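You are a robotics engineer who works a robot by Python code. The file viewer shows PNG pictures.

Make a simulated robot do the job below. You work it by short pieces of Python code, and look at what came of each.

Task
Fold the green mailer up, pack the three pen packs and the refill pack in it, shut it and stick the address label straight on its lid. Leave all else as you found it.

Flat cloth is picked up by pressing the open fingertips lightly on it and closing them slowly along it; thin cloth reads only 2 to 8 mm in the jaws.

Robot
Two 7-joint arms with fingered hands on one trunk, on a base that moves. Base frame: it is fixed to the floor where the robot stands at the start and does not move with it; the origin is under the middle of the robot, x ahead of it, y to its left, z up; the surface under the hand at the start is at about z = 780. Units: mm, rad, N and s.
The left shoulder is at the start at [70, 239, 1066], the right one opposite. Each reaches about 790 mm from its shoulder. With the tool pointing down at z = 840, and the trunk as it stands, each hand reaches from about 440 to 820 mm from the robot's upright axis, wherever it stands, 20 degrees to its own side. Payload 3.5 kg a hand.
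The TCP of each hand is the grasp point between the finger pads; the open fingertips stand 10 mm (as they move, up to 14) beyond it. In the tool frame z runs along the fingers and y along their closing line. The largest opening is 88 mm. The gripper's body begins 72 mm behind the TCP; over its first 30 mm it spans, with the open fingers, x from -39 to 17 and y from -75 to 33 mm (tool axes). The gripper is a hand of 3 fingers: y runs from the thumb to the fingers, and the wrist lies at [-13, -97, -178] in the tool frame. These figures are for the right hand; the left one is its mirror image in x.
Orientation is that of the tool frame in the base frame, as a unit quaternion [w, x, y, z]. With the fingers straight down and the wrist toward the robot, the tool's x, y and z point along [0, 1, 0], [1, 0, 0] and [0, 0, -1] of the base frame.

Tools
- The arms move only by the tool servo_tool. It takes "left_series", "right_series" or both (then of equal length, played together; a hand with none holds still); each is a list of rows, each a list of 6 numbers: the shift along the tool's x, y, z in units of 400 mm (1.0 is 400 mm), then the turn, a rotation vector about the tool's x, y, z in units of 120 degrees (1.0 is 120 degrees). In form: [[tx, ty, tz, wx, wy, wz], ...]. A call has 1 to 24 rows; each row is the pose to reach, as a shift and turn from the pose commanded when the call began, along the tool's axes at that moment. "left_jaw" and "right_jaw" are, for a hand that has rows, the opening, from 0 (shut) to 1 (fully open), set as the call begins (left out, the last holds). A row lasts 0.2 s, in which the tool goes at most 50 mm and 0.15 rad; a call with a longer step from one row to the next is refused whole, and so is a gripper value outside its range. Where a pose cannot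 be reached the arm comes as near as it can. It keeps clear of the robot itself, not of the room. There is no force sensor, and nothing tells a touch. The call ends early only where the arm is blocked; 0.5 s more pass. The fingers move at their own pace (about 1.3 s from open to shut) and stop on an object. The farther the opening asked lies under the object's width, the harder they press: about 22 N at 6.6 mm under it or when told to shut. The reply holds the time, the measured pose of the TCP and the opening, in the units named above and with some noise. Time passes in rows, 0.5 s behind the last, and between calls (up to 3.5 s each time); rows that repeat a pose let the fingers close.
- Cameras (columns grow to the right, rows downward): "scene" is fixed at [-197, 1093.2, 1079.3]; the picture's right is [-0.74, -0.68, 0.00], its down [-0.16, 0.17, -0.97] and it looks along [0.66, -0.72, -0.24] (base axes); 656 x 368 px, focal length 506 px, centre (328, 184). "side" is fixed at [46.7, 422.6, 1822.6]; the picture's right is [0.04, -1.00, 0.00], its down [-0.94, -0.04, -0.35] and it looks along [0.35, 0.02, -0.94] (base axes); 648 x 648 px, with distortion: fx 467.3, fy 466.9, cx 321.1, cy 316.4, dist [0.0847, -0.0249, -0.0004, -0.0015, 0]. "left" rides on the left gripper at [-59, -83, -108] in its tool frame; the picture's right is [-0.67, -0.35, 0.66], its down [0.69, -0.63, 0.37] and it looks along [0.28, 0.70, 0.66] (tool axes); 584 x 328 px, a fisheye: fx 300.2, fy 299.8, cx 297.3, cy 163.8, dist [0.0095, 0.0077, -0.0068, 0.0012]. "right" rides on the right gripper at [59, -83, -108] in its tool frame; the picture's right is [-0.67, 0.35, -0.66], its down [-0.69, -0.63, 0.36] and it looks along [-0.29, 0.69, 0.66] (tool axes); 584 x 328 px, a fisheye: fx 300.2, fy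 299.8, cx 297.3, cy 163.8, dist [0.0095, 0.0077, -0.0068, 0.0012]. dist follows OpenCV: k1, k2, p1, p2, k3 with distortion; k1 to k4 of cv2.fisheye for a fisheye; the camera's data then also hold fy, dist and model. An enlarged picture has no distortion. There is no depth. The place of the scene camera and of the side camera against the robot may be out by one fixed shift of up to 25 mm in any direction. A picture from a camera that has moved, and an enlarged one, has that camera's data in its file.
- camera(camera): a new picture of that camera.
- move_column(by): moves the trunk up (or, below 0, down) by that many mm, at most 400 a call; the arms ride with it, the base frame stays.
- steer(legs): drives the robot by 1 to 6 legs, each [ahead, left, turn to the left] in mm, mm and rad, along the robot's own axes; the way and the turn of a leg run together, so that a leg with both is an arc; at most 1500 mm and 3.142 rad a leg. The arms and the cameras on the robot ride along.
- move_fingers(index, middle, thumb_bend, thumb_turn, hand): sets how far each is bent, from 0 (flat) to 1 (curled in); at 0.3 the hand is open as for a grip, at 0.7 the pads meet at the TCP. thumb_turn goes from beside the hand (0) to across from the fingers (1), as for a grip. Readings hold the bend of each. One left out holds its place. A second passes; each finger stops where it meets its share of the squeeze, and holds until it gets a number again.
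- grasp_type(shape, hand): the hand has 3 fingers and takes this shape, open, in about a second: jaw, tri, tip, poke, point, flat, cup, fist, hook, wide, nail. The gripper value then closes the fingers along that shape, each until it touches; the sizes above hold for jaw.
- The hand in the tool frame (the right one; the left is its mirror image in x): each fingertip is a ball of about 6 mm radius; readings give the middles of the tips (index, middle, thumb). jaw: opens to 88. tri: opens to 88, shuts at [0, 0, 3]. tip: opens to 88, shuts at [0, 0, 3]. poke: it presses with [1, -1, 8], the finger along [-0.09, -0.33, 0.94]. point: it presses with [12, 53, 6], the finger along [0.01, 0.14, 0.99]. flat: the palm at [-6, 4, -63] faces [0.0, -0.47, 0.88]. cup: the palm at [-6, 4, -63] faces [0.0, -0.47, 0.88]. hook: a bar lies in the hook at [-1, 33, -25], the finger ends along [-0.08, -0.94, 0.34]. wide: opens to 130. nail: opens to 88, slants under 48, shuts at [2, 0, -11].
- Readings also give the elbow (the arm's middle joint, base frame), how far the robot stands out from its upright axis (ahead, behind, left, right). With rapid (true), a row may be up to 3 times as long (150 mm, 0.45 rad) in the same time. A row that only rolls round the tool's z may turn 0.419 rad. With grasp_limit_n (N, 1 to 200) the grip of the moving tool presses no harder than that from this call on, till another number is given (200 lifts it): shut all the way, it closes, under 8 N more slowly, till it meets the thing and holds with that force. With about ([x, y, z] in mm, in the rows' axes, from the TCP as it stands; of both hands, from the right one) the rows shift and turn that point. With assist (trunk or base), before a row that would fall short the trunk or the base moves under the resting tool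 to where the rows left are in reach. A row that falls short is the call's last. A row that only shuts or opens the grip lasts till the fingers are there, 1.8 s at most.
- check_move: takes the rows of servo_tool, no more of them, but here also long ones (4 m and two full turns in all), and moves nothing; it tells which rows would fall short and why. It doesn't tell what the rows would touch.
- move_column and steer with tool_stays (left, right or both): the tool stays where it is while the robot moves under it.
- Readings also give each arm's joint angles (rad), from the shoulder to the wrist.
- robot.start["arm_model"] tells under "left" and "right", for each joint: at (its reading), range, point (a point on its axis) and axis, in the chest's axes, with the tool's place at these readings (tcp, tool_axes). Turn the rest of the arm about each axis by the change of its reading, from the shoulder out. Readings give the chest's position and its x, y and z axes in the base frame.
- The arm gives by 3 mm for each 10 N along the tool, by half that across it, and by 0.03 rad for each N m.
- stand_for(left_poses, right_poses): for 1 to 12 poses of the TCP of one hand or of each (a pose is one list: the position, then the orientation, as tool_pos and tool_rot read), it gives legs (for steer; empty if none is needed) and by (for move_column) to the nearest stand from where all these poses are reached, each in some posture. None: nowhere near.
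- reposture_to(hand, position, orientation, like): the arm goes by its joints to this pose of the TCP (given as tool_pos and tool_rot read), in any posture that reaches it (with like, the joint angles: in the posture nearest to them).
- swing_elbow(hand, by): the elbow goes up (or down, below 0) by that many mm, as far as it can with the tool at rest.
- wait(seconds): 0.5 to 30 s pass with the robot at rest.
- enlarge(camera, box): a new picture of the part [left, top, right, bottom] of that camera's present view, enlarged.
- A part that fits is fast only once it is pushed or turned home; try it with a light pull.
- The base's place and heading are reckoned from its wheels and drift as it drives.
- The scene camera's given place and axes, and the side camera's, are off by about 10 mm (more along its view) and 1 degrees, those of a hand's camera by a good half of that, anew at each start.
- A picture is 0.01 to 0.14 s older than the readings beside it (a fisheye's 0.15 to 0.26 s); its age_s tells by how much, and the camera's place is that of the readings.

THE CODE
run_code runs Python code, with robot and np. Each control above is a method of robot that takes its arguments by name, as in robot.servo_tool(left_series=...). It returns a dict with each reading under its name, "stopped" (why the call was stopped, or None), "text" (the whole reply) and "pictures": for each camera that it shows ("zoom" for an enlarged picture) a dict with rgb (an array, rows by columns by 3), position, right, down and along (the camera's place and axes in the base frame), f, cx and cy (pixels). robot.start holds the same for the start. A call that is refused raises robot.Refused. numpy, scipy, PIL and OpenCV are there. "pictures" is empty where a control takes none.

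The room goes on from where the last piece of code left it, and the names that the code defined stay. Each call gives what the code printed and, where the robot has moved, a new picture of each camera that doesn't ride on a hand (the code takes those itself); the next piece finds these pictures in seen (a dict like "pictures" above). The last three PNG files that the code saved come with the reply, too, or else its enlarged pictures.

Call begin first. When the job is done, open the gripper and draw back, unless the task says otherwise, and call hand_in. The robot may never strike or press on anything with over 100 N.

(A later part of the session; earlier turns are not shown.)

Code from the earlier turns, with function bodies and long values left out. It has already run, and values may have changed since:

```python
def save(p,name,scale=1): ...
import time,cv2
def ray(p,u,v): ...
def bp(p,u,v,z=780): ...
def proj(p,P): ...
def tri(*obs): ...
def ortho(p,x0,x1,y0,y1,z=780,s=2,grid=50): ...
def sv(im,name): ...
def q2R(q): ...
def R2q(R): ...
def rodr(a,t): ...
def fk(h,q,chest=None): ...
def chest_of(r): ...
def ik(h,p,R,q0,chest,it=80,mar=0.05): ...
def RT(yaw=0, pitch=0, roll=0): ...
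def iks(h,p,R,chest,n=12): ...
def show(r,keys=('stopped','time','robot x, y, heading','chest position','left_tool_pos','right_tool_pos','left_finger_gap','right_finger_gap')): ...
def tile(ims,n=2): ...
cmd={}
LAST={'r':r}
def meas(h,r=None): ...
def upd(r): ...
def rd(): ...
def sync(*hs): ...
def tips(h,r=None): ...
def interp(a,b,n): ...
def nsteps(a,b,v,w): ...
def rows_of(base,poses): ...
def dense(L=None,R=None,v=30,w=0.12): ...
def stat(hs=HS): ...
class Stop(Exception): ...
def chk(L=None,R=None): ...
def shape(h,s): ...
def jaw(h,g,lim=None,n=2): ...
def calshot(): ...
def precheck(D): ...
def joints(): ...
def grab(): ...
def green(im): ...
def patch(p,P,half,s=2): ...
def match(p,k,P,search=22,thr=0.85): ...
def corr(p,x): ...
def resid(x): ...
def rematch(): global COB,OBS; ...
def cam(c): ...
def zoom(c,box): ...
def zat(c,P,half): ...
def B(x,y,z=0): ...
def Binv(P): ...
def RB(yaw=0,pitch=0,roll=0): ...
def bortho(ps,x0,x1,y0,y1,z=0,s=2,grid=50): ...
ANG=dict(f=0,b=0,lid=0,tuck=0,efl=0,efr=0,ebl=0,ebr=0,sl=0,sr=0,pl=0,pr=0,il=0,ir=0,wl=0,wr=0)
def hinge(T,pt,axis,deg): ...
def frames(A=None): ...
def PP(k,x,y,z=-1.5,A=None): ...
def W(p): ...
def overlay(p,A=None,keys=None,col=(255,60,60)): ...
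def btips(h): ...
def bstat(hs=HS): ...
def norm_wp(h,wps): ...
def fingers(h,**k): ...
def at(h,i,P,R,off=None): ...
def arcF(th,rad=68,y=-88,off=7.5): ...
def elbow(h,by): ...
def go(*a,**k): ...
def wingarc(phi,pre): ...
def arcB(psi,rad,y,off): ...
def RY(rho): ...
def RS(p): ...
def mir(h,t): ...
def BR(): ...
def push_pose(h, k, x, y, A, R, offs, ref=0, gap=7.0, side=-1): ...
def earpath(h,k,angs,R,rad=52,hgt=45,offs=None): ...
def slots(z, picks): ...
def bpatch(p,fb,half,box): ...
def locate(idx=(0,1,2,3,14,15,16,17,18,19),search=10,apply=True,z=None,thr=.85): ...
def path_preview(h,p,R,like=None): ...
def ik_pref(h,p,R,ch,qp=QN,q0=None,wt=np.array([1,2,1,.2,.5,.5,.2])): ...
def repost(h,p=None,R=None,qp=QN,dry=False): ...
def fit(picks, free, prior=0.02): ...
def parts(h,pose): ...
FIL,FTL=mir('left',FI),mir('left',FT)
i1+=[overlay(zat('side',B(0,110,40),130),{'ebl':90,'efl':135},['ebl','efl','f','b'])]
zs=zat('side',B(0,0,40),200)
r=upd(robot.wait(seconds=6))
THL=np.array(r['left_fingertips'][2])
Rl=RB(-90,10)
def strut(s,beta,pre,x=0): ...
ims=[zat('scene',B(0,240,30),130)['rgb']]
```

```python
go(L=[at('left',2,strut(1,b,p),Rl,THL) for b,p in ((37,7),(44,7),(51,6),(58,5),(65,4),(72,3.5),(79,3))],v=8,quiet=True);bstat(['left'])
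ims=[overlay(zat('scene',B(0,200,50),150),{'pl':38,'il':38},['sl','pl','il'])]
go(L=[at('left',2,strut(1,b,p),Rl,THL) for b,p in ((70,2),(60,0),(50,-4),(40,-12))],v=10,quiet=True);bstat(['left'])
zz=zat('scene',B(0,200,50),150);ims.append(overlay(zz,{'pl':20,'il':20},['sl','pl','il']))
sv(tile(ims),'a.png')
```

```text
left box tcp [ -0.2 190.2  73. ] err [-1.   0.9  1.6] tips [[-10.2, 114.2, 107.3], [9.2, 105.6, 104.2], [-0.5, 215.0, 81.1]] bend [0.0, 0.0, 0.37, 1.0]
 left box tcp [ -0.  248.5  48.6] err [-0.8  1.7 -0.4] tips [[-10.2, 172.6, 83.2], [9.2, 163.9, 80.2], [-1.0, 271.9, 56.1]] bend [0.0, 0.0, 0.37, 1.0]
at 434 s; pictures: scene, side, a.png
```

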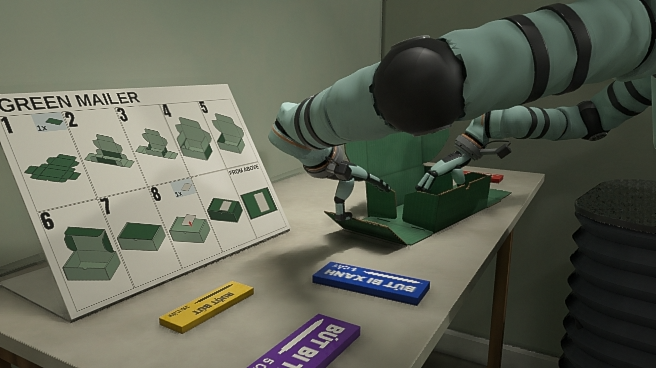

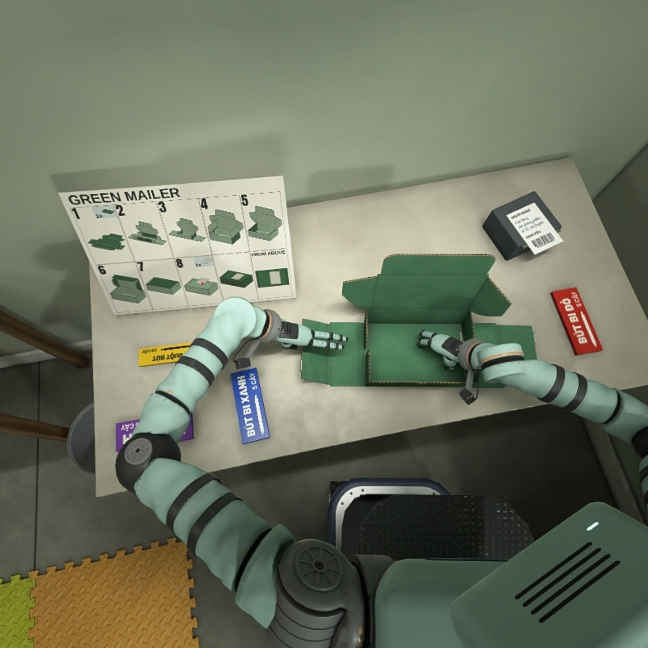

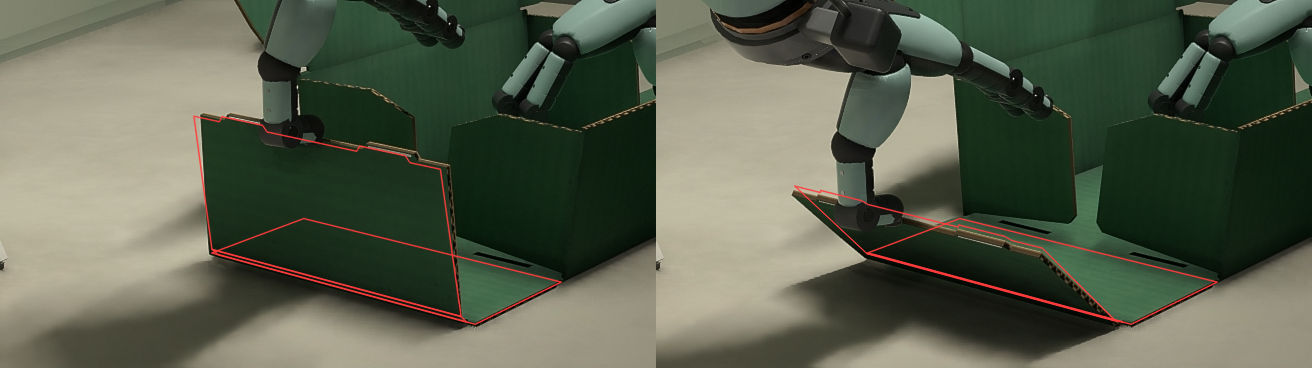

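```python
def flap(s,sa,beta,r=60,off=7.5,x=0):
    n='l' if s>0 else 'r'
    return W(PP('i'+n,x,s*(198+r),-1.5-off,A={'s'+n:sa,'p'+n:beta/2,'i'+n:beta/2}))
def flapA(s,sa,beta):
    n='l' if s>0 else 'r';return {'s'+n:sa,'p'+n:beta/2,'i'+n:beta/2}
go(L=[at('left',2,B(0,275,30),Rl,THL),at('left',2,flap(1,0,36,62,9),Rl,THL)],v=10,quiet=True)
ims=[]
go(L=[at('left',2,flap(1,a,b,62),RB(-90,10+a*.2),THL) for a,b in ((3,43),(8,49),(16,54),(25,58),(35,60))],v=10,quiet=True);bstat(['left'])
ims.append(overlay(zat('scene',B(0,170,60),170),flapA(1,35,60),['sl','pl','il']))
go(L=[at('left',2,flap(1,a,b,61),RB(-90,10+a*.25),THL) for a,b in ((43,61),(51,62),(59,62),(67,62))],v=10,quiet=True);bstat(['left'])
ims.append(overlay(zat('scene',B(0,170,60),170),flapA(1,67,62),['sl','pl','il']))
sv(tile(ims),'a.png');sv(overlay(zat('side',B(0,110,60),160),flapA(1,67,62),['sl','pl','il','b','f']),'b.png')
```

```text
left box tcp [ -0.7 157.9 105.5] err [-1.5 -0.6 -0.4] tips [[-10.9, 86.7, 149.0], [8.6, 77.8, 147.0], [-1.7, 183.0, 109.0]] bend [0.0, 0.0, 0.37, 1.0]
 left box tcp [  0.4  87.5 126. ] err [-0.4 -0.  -0.5] tips [[-10.0, 24.7, 180.8], [9.4, 15.5, 180.4], [-0.6, 112.8, 125.3]] bend [0.0, 0.0, 0.37, 1.0]
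at 440 s; pictures: scene, side, a.png, b.png
```

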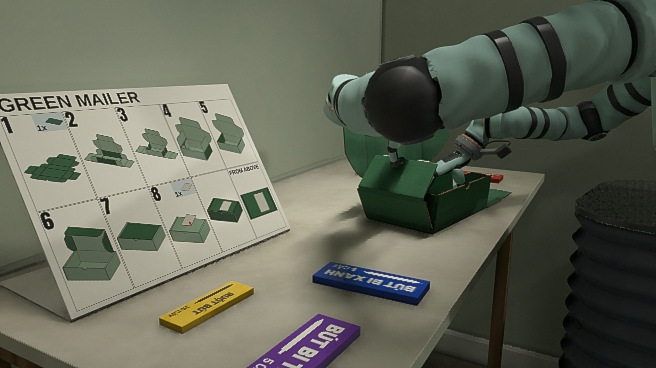

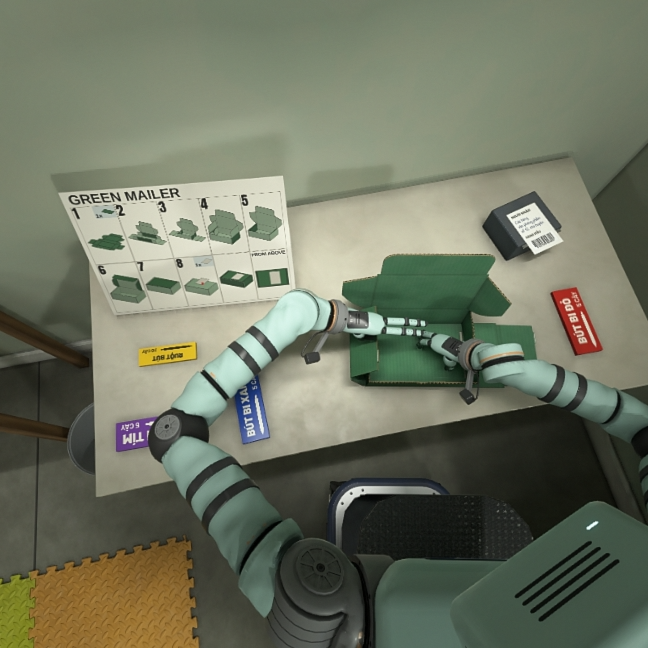

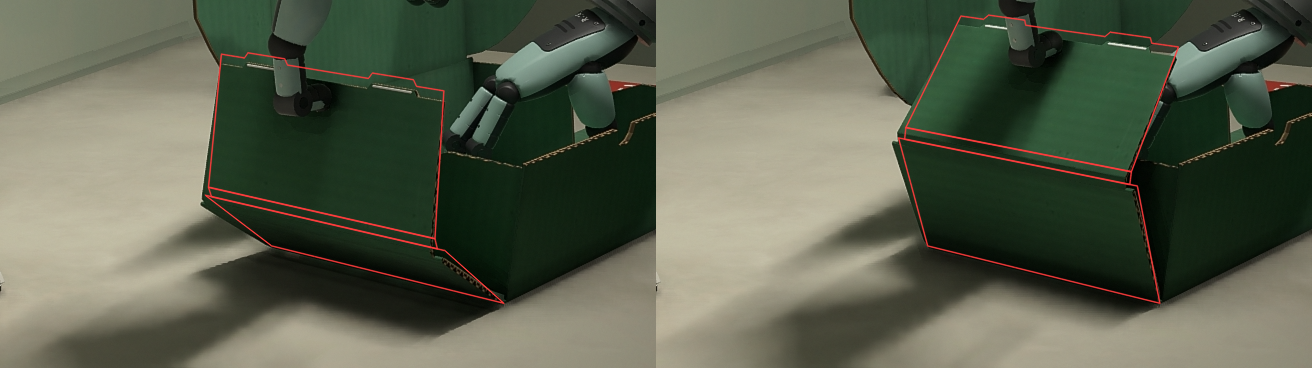

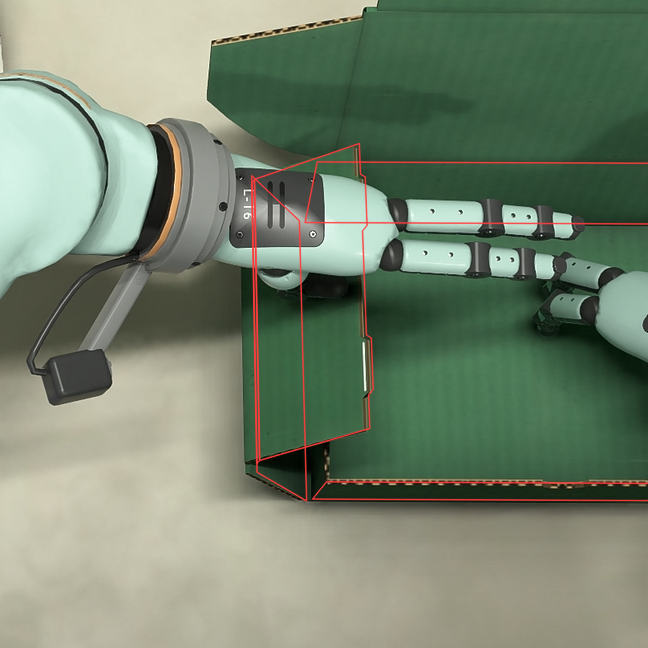

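```python
go(L=[at('left',2,flap(1,a,b,60),RB(-90,p),THL) for a,b,p in ((73,68,24),(78,71,22))],v=10,quiet=True)
ims=[overlay(zat('scene',B(0,170,60),170),flapA(1,76,74),['sl','pl','il'])]
go(L=[at('left',2,flap(1,a,b,60),RB(-90,p),THL) for a,b,p in ((67,62,22),(55,55,20),(45,45,18),(35,35,15),(28,25,12))],v=15,quiet=True)
go(L=(B(0,310,110),RB(-90,12)),v=20,quiet=True)
r=shape('left','jaw');r=upd(robot.wait(seconds=2));print(r['left_fingertips'])
zz=zat('scene',B(0,170,60),170);ims.append(overlay(zz,flapA(1,45,42),['sl','pl','il']))
sv(tile(ims),'a.png');zs=zat('side',B(0,110,60),160);sv(overlay(zs,flapA(1,45,42),['sl','pl','il','b','f']),'b.png');joints()
```

```text
[[-5.4, 48.8, 1.9], [9.2, 49.5, 2.9], [-0.4, -49.1, 0.8]]
  left [0.867, 1.311, -0.791, 1.424, 2.759, -1.522, -1.052] elbow [48.5, 704.4, 1089.8]
  right [0.885, 0.648, -0.962, 1.854, 1.028, -1.258, 0.813] elbow [155.7, -160.1, 957.2]
at 449 s; pictures: scene, side, a.png, b.png
```

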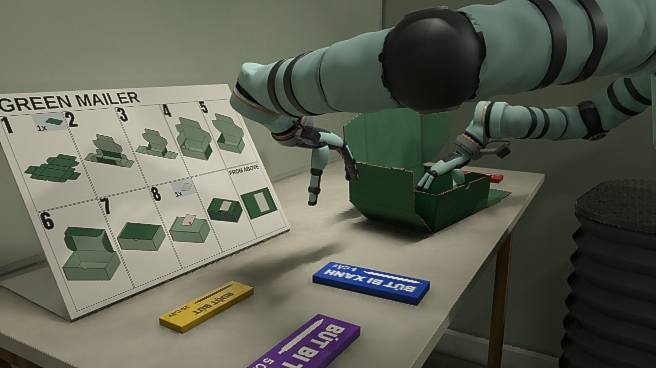

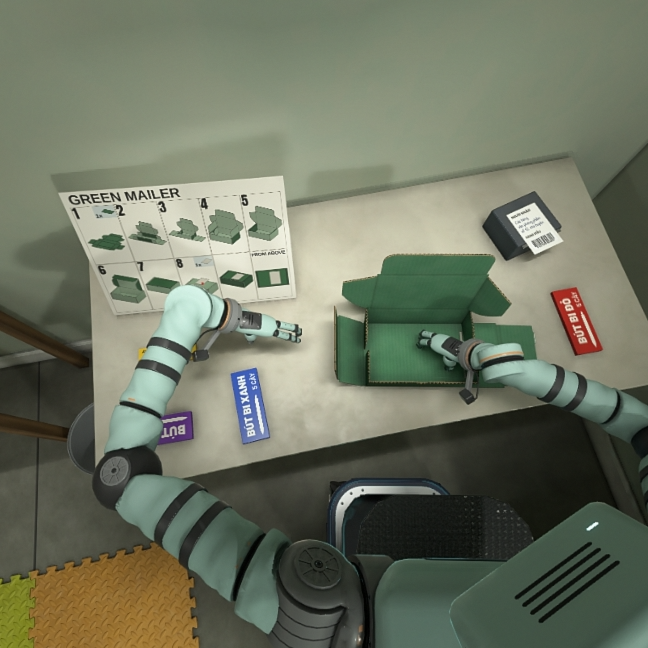

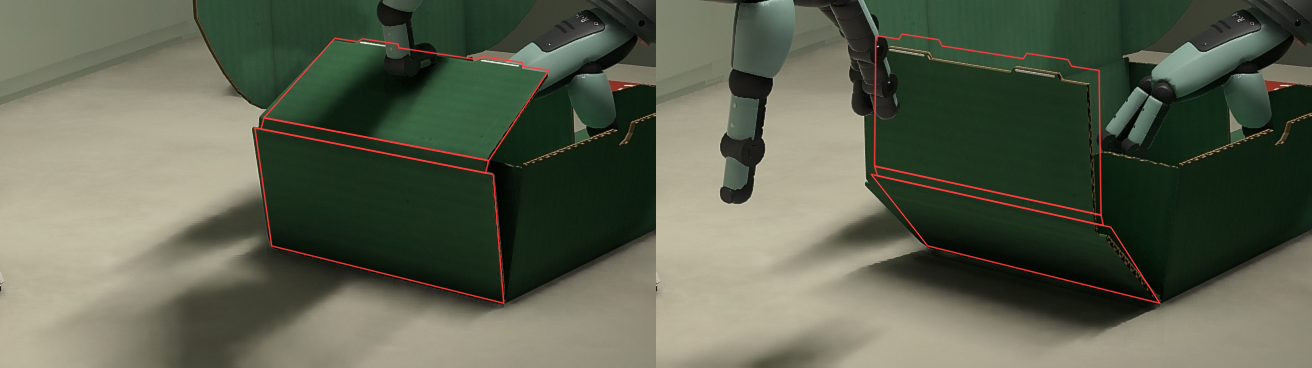

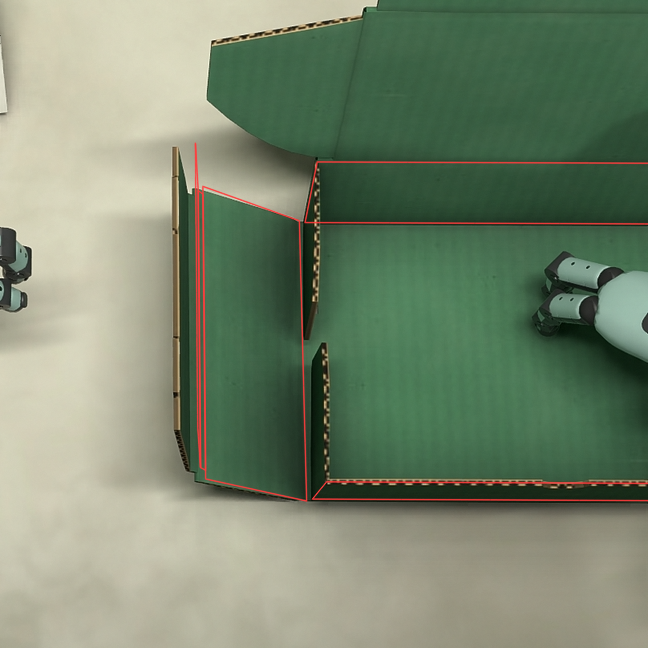

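```python
jaw('left',0.72,n=4);r=rd();print(r['left_fingertips'],r['left_finger_gap'])
def fpose(h,P,pitch,yaw,gap):
    R=RB(yaw,pitch);return (np.array(P)-R@np.array([0,gap/2+6,2.5]),R)
G=0.72*88
go(L=[fpose('left',flap(1,39,42,54,22),15,-88,G)],v=15,quiet=True)
go(L=[fpose('left',flap(1,a,b,55),p,-88,G) for a,b,p in ((40,44,15),(48,56,15),(55,63,17),(62,68,18),(70,72,20),(77,76,22),(83,81,23))],v=10,quiet=True);bstat(['left'])
ims=[overlay(zat('scene',B(0,130,60),150),flapA(1,83,81),['sl','pl','il'])]
go(L=[fpose('left',flap(1,a,b,55),p,-88,G) for a,b,p in ((87,85,24),(90,89,25))],v=6,quiet=True);bstat(['left'])
ims.append(overlay(zat('scene',B(0,130,60),150),flapA(1,90,89),['sl','pl','il']))
ims+=[cam('left')['rgb'],cam('right')['rgb']]
sv(tile(ims),'a.png');zs=zat('side',B(0,90,60),130);sv(overlay(zs,flapA(1,90,89),['sl','pl','il','b','f']),'b.png');joints()
```

```text
[[-5.4, 38.2, 4.1], [9.7, 37.2, 2.3], [0.5, -39.6, 1.7]] 62.4
 left box tcp [ -3.  106.7  89.4] err [-1.7  0.2  0.6] tips [[-6.2, 70.7, 101.0], [7.9, 71.8, 100.4], [-3.6, 142.5, 72.4]] bend [0.41, 0.42, 0.43, 0.99]
 left box tcp [-1.9 90.3 74.9] err [-0.7 -1.4  1.5] tips [[-5.2, 54.9, 87.9], [7.8, 53.7, 89.0], [-2.5, 125.4, 56.5]] bend [0.41, 0.4, 0.43, 0.99]
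  left [0.859, 0.939, -0.834, 1.63, 2.382, -1.011, -0.948] elbow [96.5, 643.6, 1008.9]
  right [0.881, 0.648, -0.962, 1.854, 1.021, -1.253, 0.812] elbow [155.5, -160.2, 956.9]
at 458 s; pictures: scene, side, a.png, b.png
```

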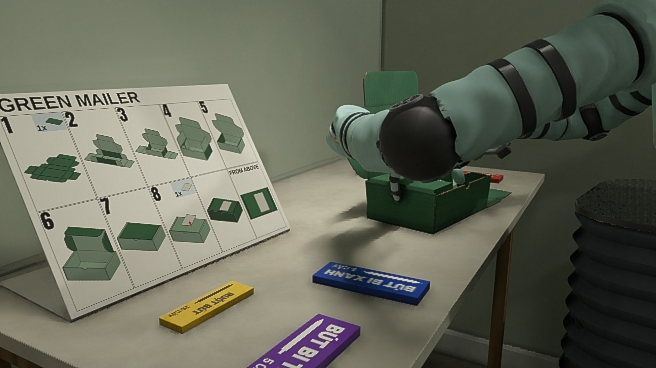

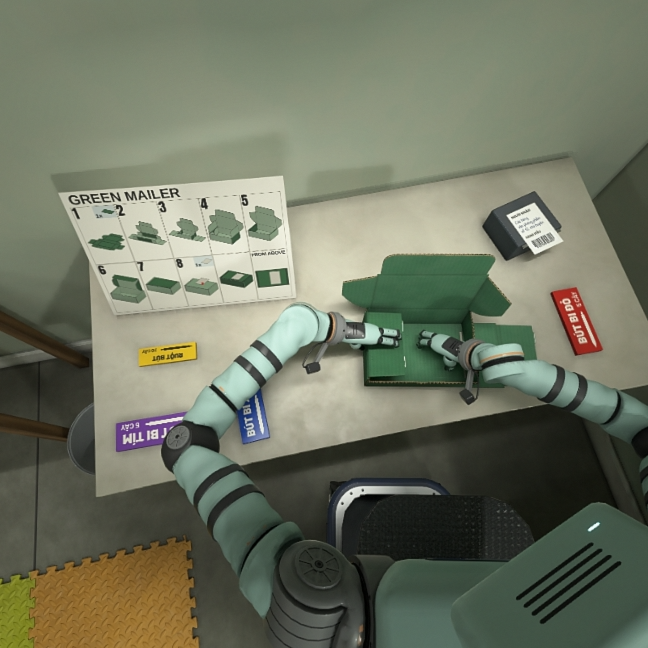

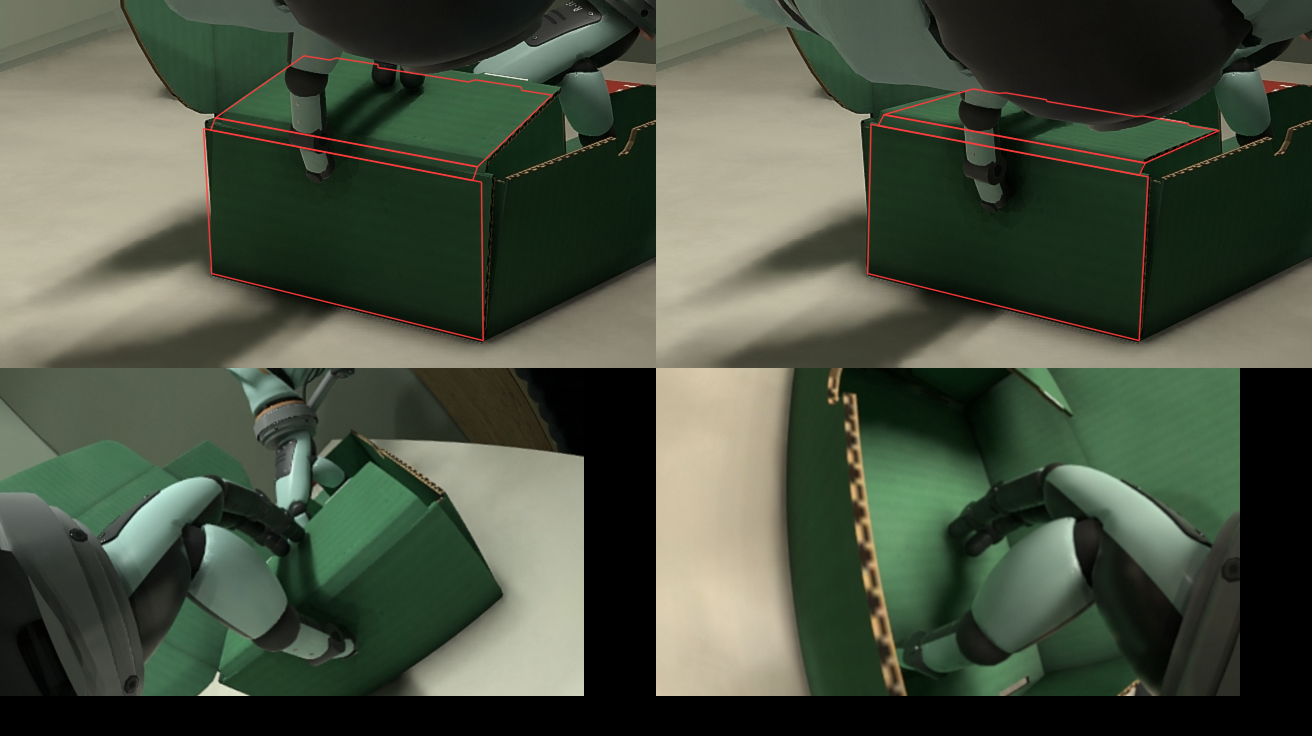

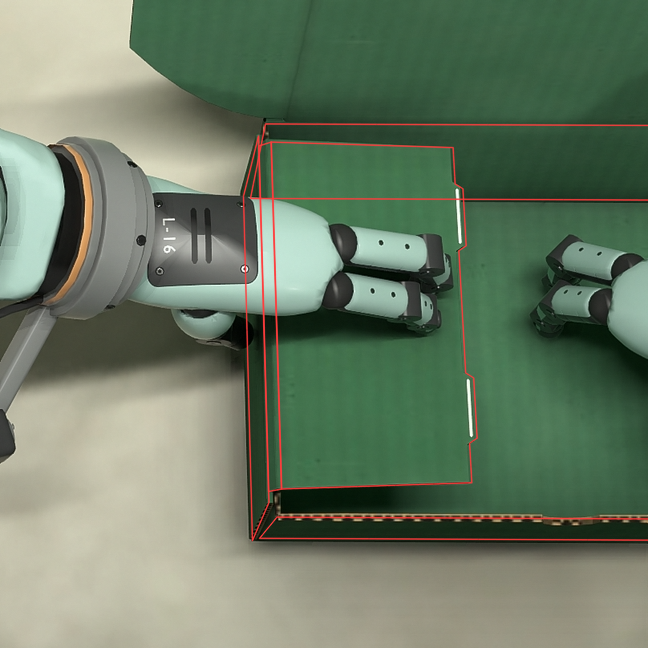

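```python
def roll_step(h,beta,pitch,r=53,ty=124,yaw=88,extra=0,v=6,x=0):
    s=1 if h=='left' else -1
    P=flap(s,90,beta,r,x=x);y=abs(Binv(P)[1]);d=(ty-y)/np.cos(np.radians(pitch));gap=d-12
    pose=fpose(h,P,pitch,-s*yaw,gap);g=float(np.clip((gap-extra)/88,0,1))
    go(**{'L' if s>0 else 'R':pose,'lj' if s>0 else 'rj':g},v=v,quiet=True)
    print(beta,'gap',round(gap,1),LAST['r'][h+'_finger_gap'],np.round(btips(h),1).tolist())
ims=[]
for b,p in ((100,23),(112,20),(124,17),(136,13),(146,10),(155,7)):
    roll_step('left',b,p)
    if b in(124,155): ims.append(overlay(zat('side',B(0,90,50),110),flapA(1,90,b),['sl','pl','il']))
sv(tile(ims),'a.png');sv(tile([cam('left')['rgb'],cam('right')['rgb']]),'b.png')
```

```text
100 gap 60.2 60.6 [[-6.4, 57.8, 74.3], [7.5, 56.2, 77.3], [-3.5, 122.3, 48.9]]
112 gap 57.5 56.1 [[-5.2, 60.0, 64.2], [8.1, 58.4, 64.5], [-3.4, 123.1, 40.8]]
124 gap 52.7 47.5 [[-7.0, 65.9, 50.8], [7.1, 64.0, 51.8], [-4.4, 122.4, 34.7]]
136 gap 45.7 43.3 [[-6.0, 70.1, 43.4], [7.1, 66.5, 42.4], [-4.7, 122.3, 30.8]]
146 gap 38.8 33.8 [[-5.9, 82.2, 34.5], [8.0, 80.0, 35.2], [-2.9, 121.4, 27.7]]
155 gap 31.9 31.5 [[-5.2, 85.7, 28.9], [7.9, 83.0, 30.9], [-1.7, 121.8, 26.4]]
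at 464 s; pictures: scene, side, a.png, b.png
```

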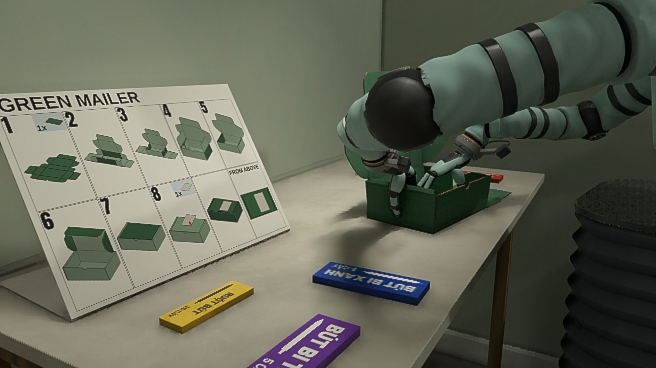

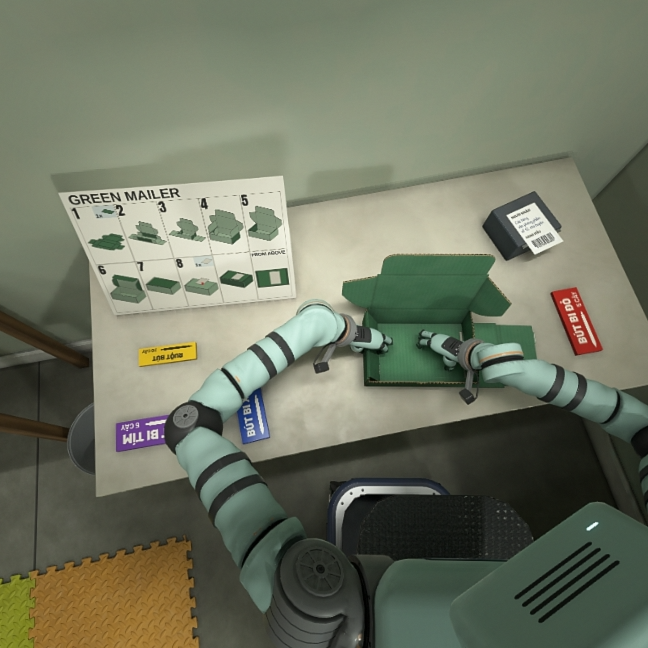

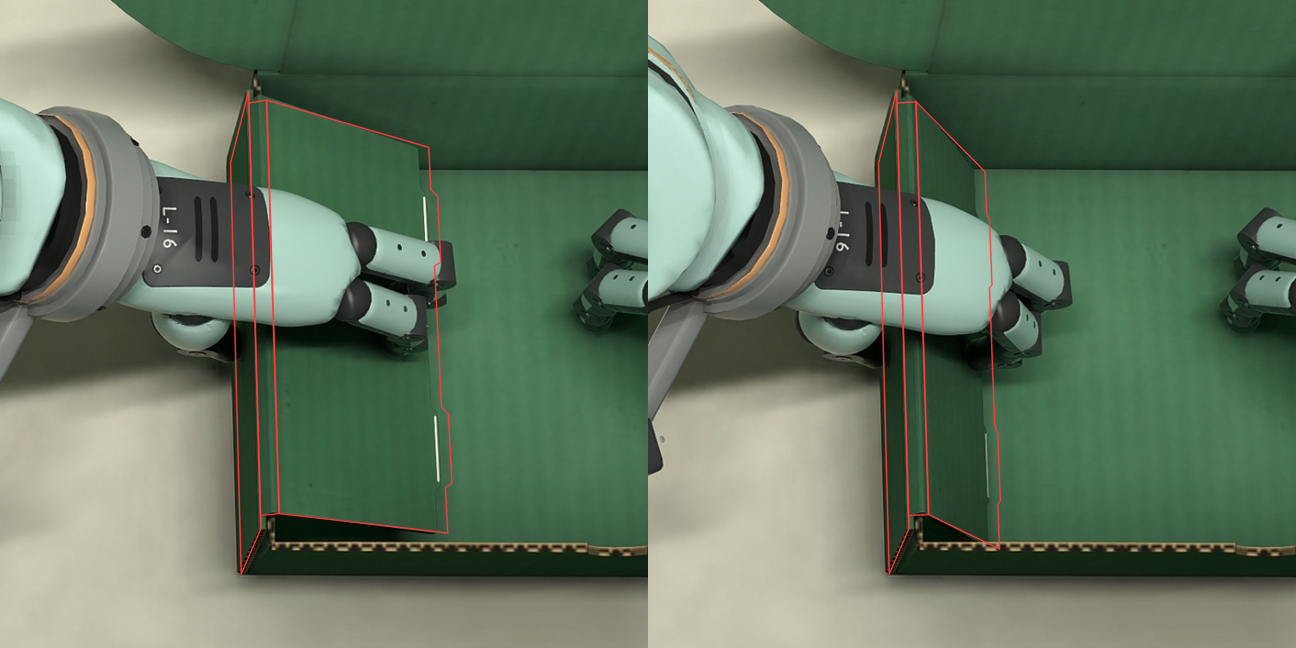

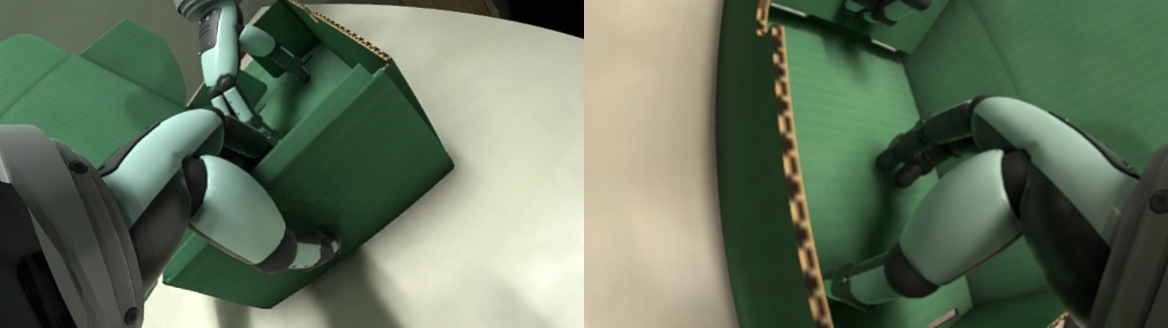

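```python
ims=[]
for b,p,e in ((165,4,0),(173,2,0),(180,0,1)):
    roll_step('left',b,p,r=52,extra=e);rd()
    ims.append(zoom('right',[170,0,370,70])['rgb'][150:450])
print(LAST['r']['left_finger_gap']);bstat()
ims.append(cam('left')['rgb'])
sv(tile(ims),'b.png');sv(overlay(zat('side',B(0,90,50),110),flapA(1,90,180),['sl']),'a.png')
```

```text
165 gap 23.2 23.7 [[-2.7, 94.2, 27.3], [9.8, 93.4, 27.3], [0.0, 122.3, 26.0]]
173 gap 16.3 19.9 [[-7.4, 100.4, 22.8], [7.0, 98.1, 23.7], [-1.7, 121.4, 23.8]]
180 gap 10.0 14.0 [[-6.8, 106.1, 20.9], [7.1, 105.7, 21.4], [-2.7, 122.4, 23.5]]
10.6
 left box tcp [ -2.4 113.8  25.9] err [-2.   0.8  1.4] tips [[-6.9, 104.6, 23.3], [7.6, 104.4, 24.0], [-2.9, 121.7, 24.8]] bend [0.69, 0.68, 0.66, 1.0]
 right box tcp [ -7.3 -42.2  11. ] err [0.8 0.  8. ] tips [[14.6, -12.0, 8.5], [26.1, -22.6, 7.6], [-34.4, -68.8, 7.5]] bend [0.41, 0.41, 0.4, 0.99]
at 468 s; pictures: scene, side, b.png, a.png
```

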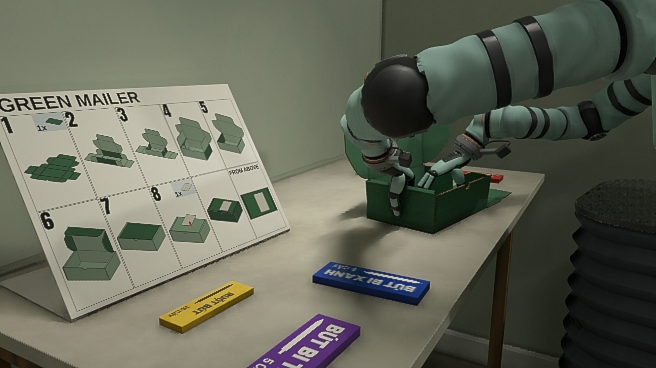

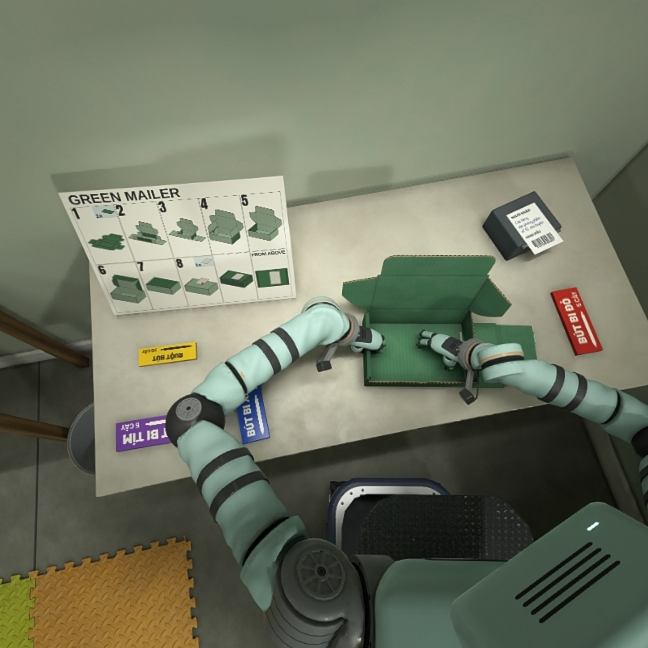

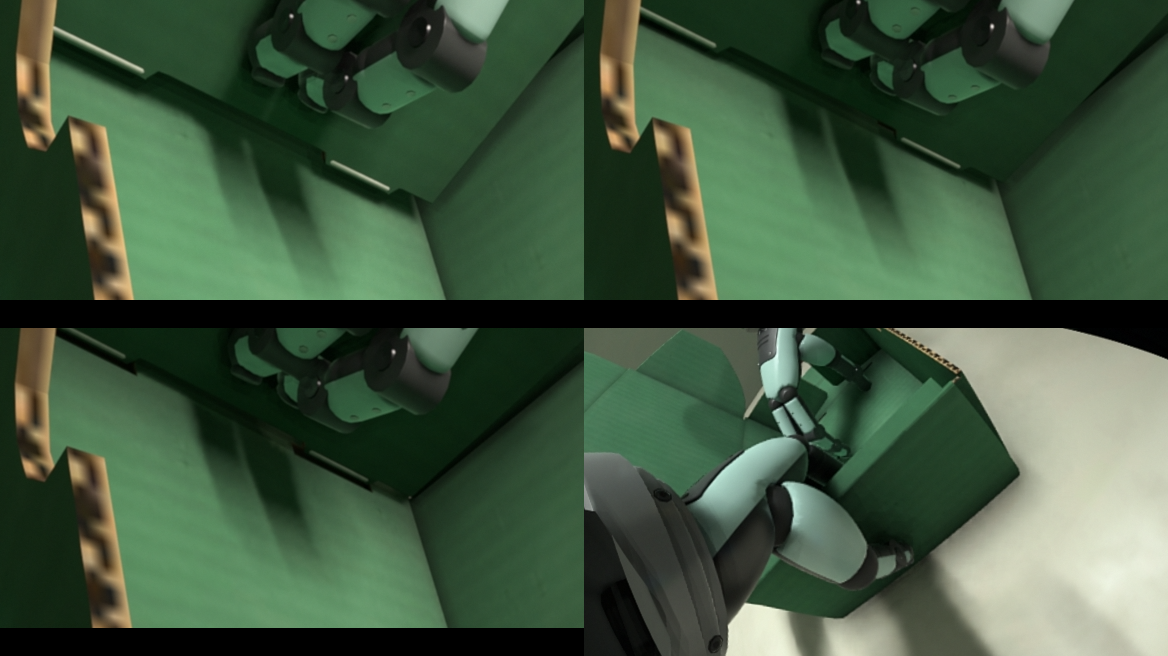

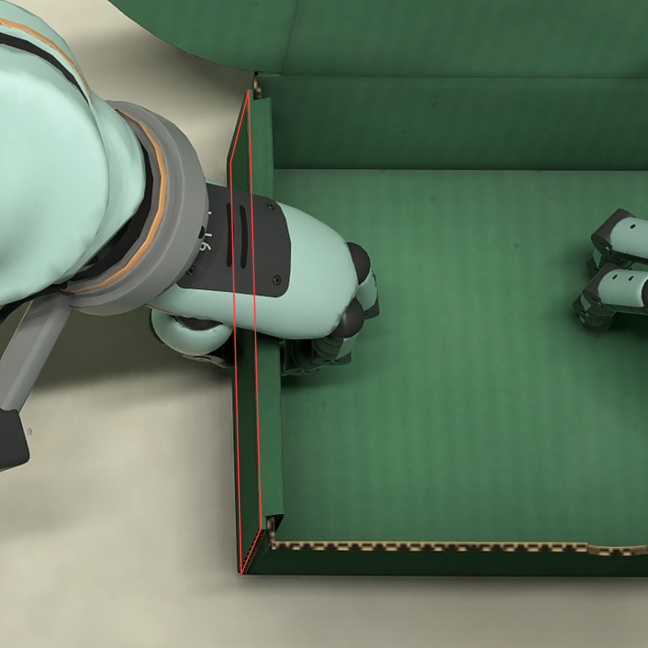

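```python
def tabs(c,s,half=75): return zat(c,B(0,s*109,3),half)['rgb']
ims=[tabs('right',1)[130:450]]
jaw('left',0.05,n=4);print(LAST['r']['left_finger_gap'])
ims.append(tabs('right',1)[130:450])
go(L=cmd['left'][0]-[0,0,4],v=2,quiet=True);bstat(['left'])
ims.append(tabs('right',1)[130:450])
sv(cv2.resize(tile(ims,2),None,fx=1.3,fy=1.3),'a.png')
```

```text
8.0
 left box tcp [ -1.4 113.9  25.2] err [-1.   0.9  4.7] tips [[-5.9, 105.9, 22.7], [9.2, 105.2, 23.5], [-1.6, 122.7, 23.2]] bend [0.69, 0.69, 0.67, 1.0]
at 470 s; pictures: scene, side, a.png
```

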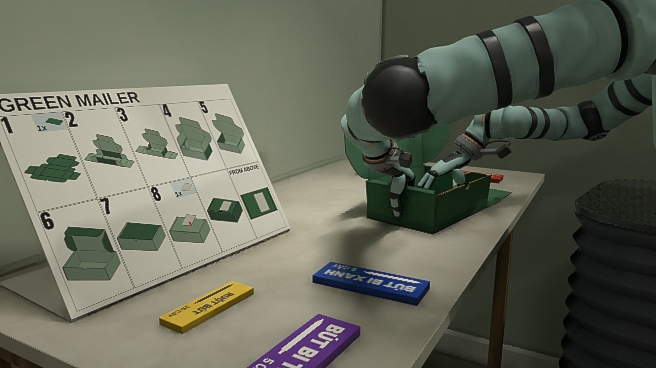

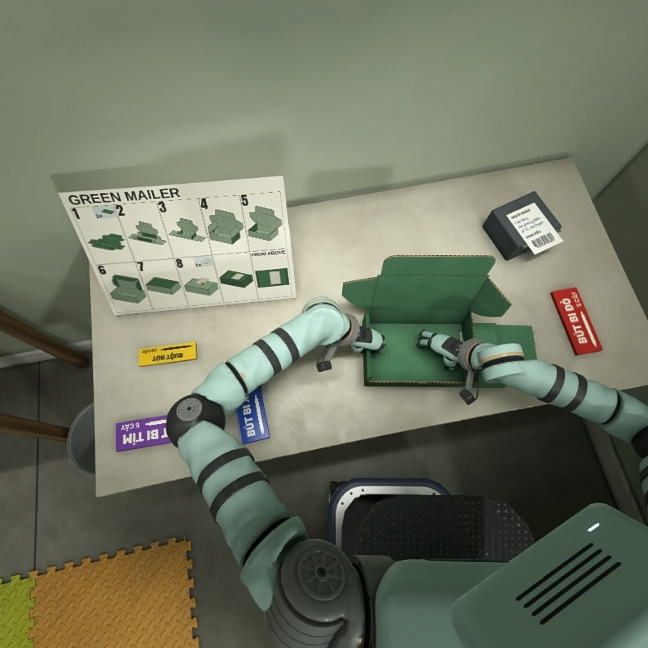

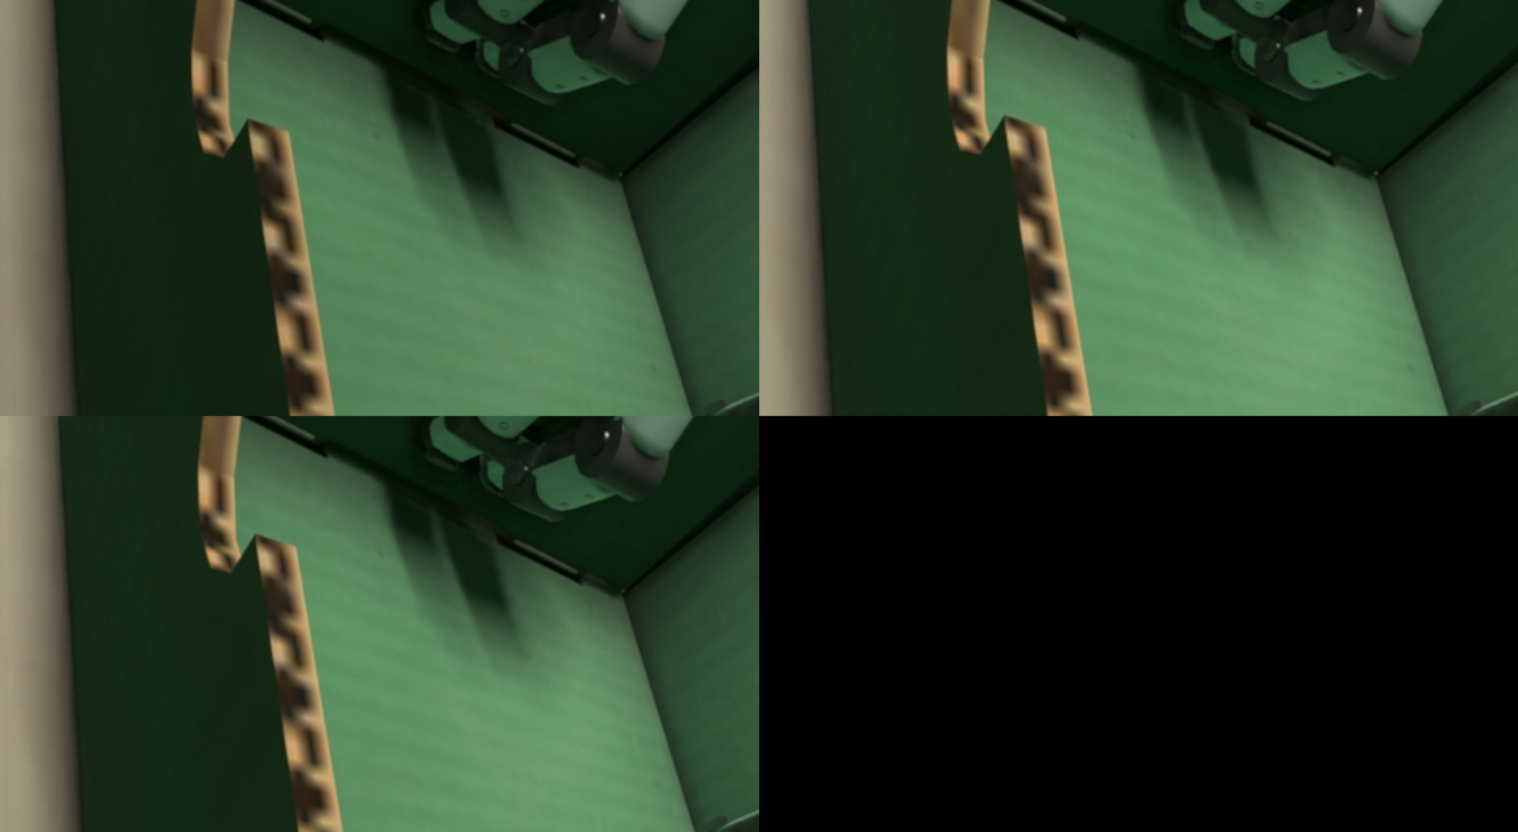

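```python
go(L=cmd['left'][0]+[0,0,4],v=3,quiet=True)
jaw('left',0.11,n=4);print(LAST['r']['left_finger_gap'])
ims=[]
for z in (20,16,13):
    go(L=B(-0.4,113,z),v=3,quiet=True);bstat(['left'])
    ims.append(tabs('right',1)[130:450])
ims.append(cam('left')['rgb'])
sv(cv2.resize(tile(ims,2),None,fx=1.3,fy=1.3),'a.png')
```

```text
9.5
 left box tcp [ -2.3 113.1  21.8] err [-1.9  0.1  1.8] tips [[-6.6, 105.2, 19.4], [7.6, 104.3, 20.4], [-2.6, 124.0, 20.1]] bend [0.68, 0.68, 0.66, 1.0]
 left box tcp [ -0.5 112.   18. ] err [-0.1 -1.   2. ] tips [[-4.9, 104.1, 15.6], [8.8, 103.6, 16.5], [-0.8, 122.9, 16.3]] bend [0.69, 0.69, 0.65, 1.0]
 left box tcp [ -2.3 113.4  13.5] err [-1.9  0.4  0.5] tips [[-7.4, 104.6, 11.0], [7.1, 103.1, 10.9], [-2.5, 123.0, 11.3]] bend [0.69, 0.66, 0.65, 1.0]
at 475 s; pictures: scene, side, a.png
```

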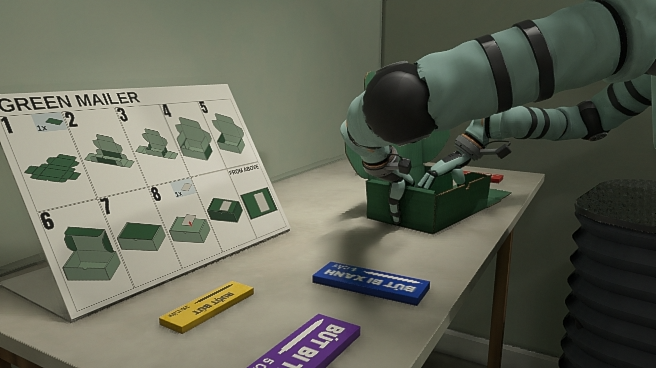

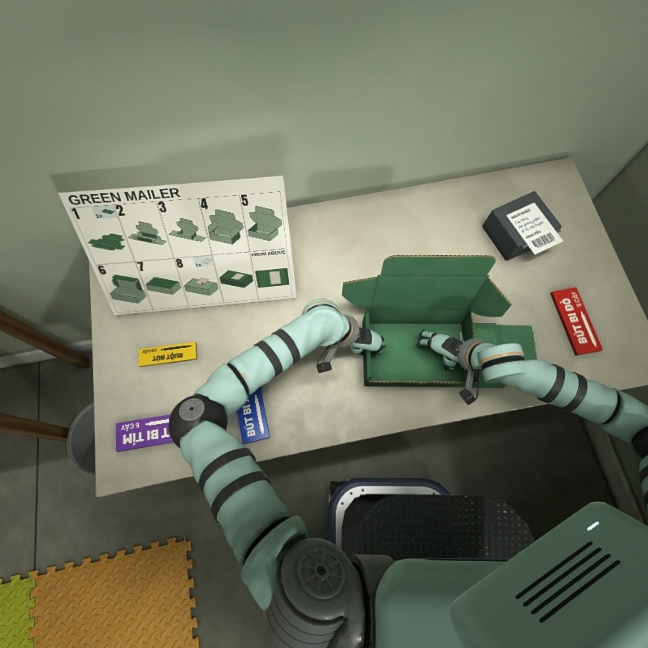

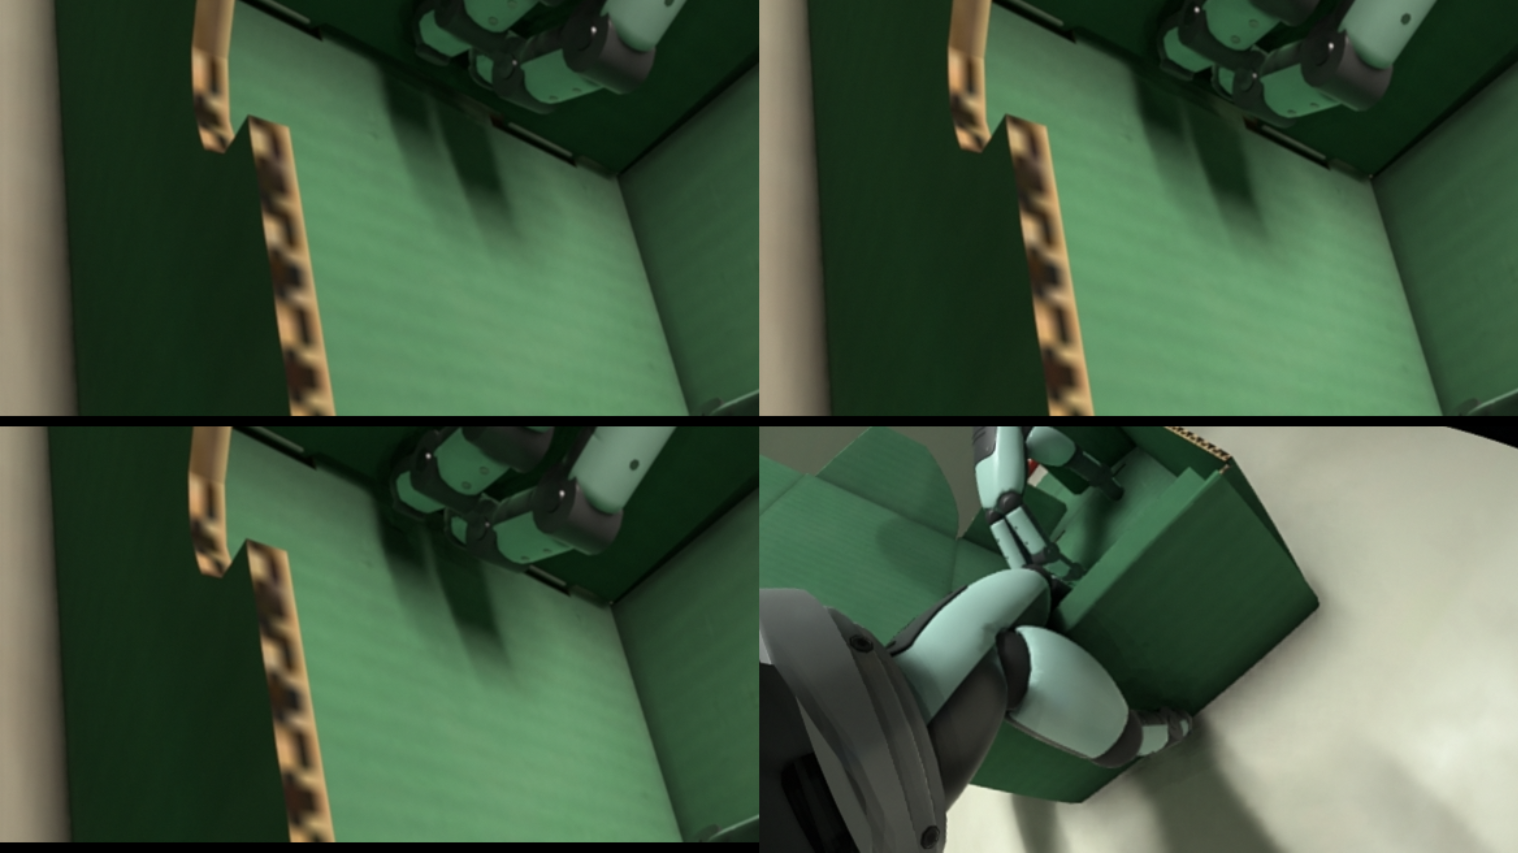

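```python
ims=[]
go(L=B(-0.4,113,9.5),v=2,quiet=True);bstat(['left'])
ims.append(tabs('right',1)[130:450])
go(L=B(-0.4,113,22),v=4,quiet=True)
jaw('left',0.3,n=5);rd();bstat(['left'])
ims.append(tabs('right',1)[130:450])
sv(cv2.resize(tile(ims,2),None,fx=1.3,fy=1.3),'a.png');sv(overlay(zat('side',B(0,90,50),110),flapA(1,90,180),['sl']),'b.png')
```

```text
left box tcp [ -1.4 113.3  11.5] err [-1.   0.3  2. ] tips [[-5.5, 103.2, 8.3], [8.0, 103.1, 9.0], [-2.0, 122.9, 9.6]] bend [0.68, 0.66, 0.65, 1.0]
 left box tcp [ -1.8 112.5  21.1] err [-1.4 -0.5 -0.9] tips [[-6.0, 92.9, 18.3], [9.0, 91.9, 17.1], [-1.6, 132.5, 19.4]] bend [0.58, 0.56, 0.58, 1.0]
at 479 s; pictures: scene, side, a.png, b.png
```

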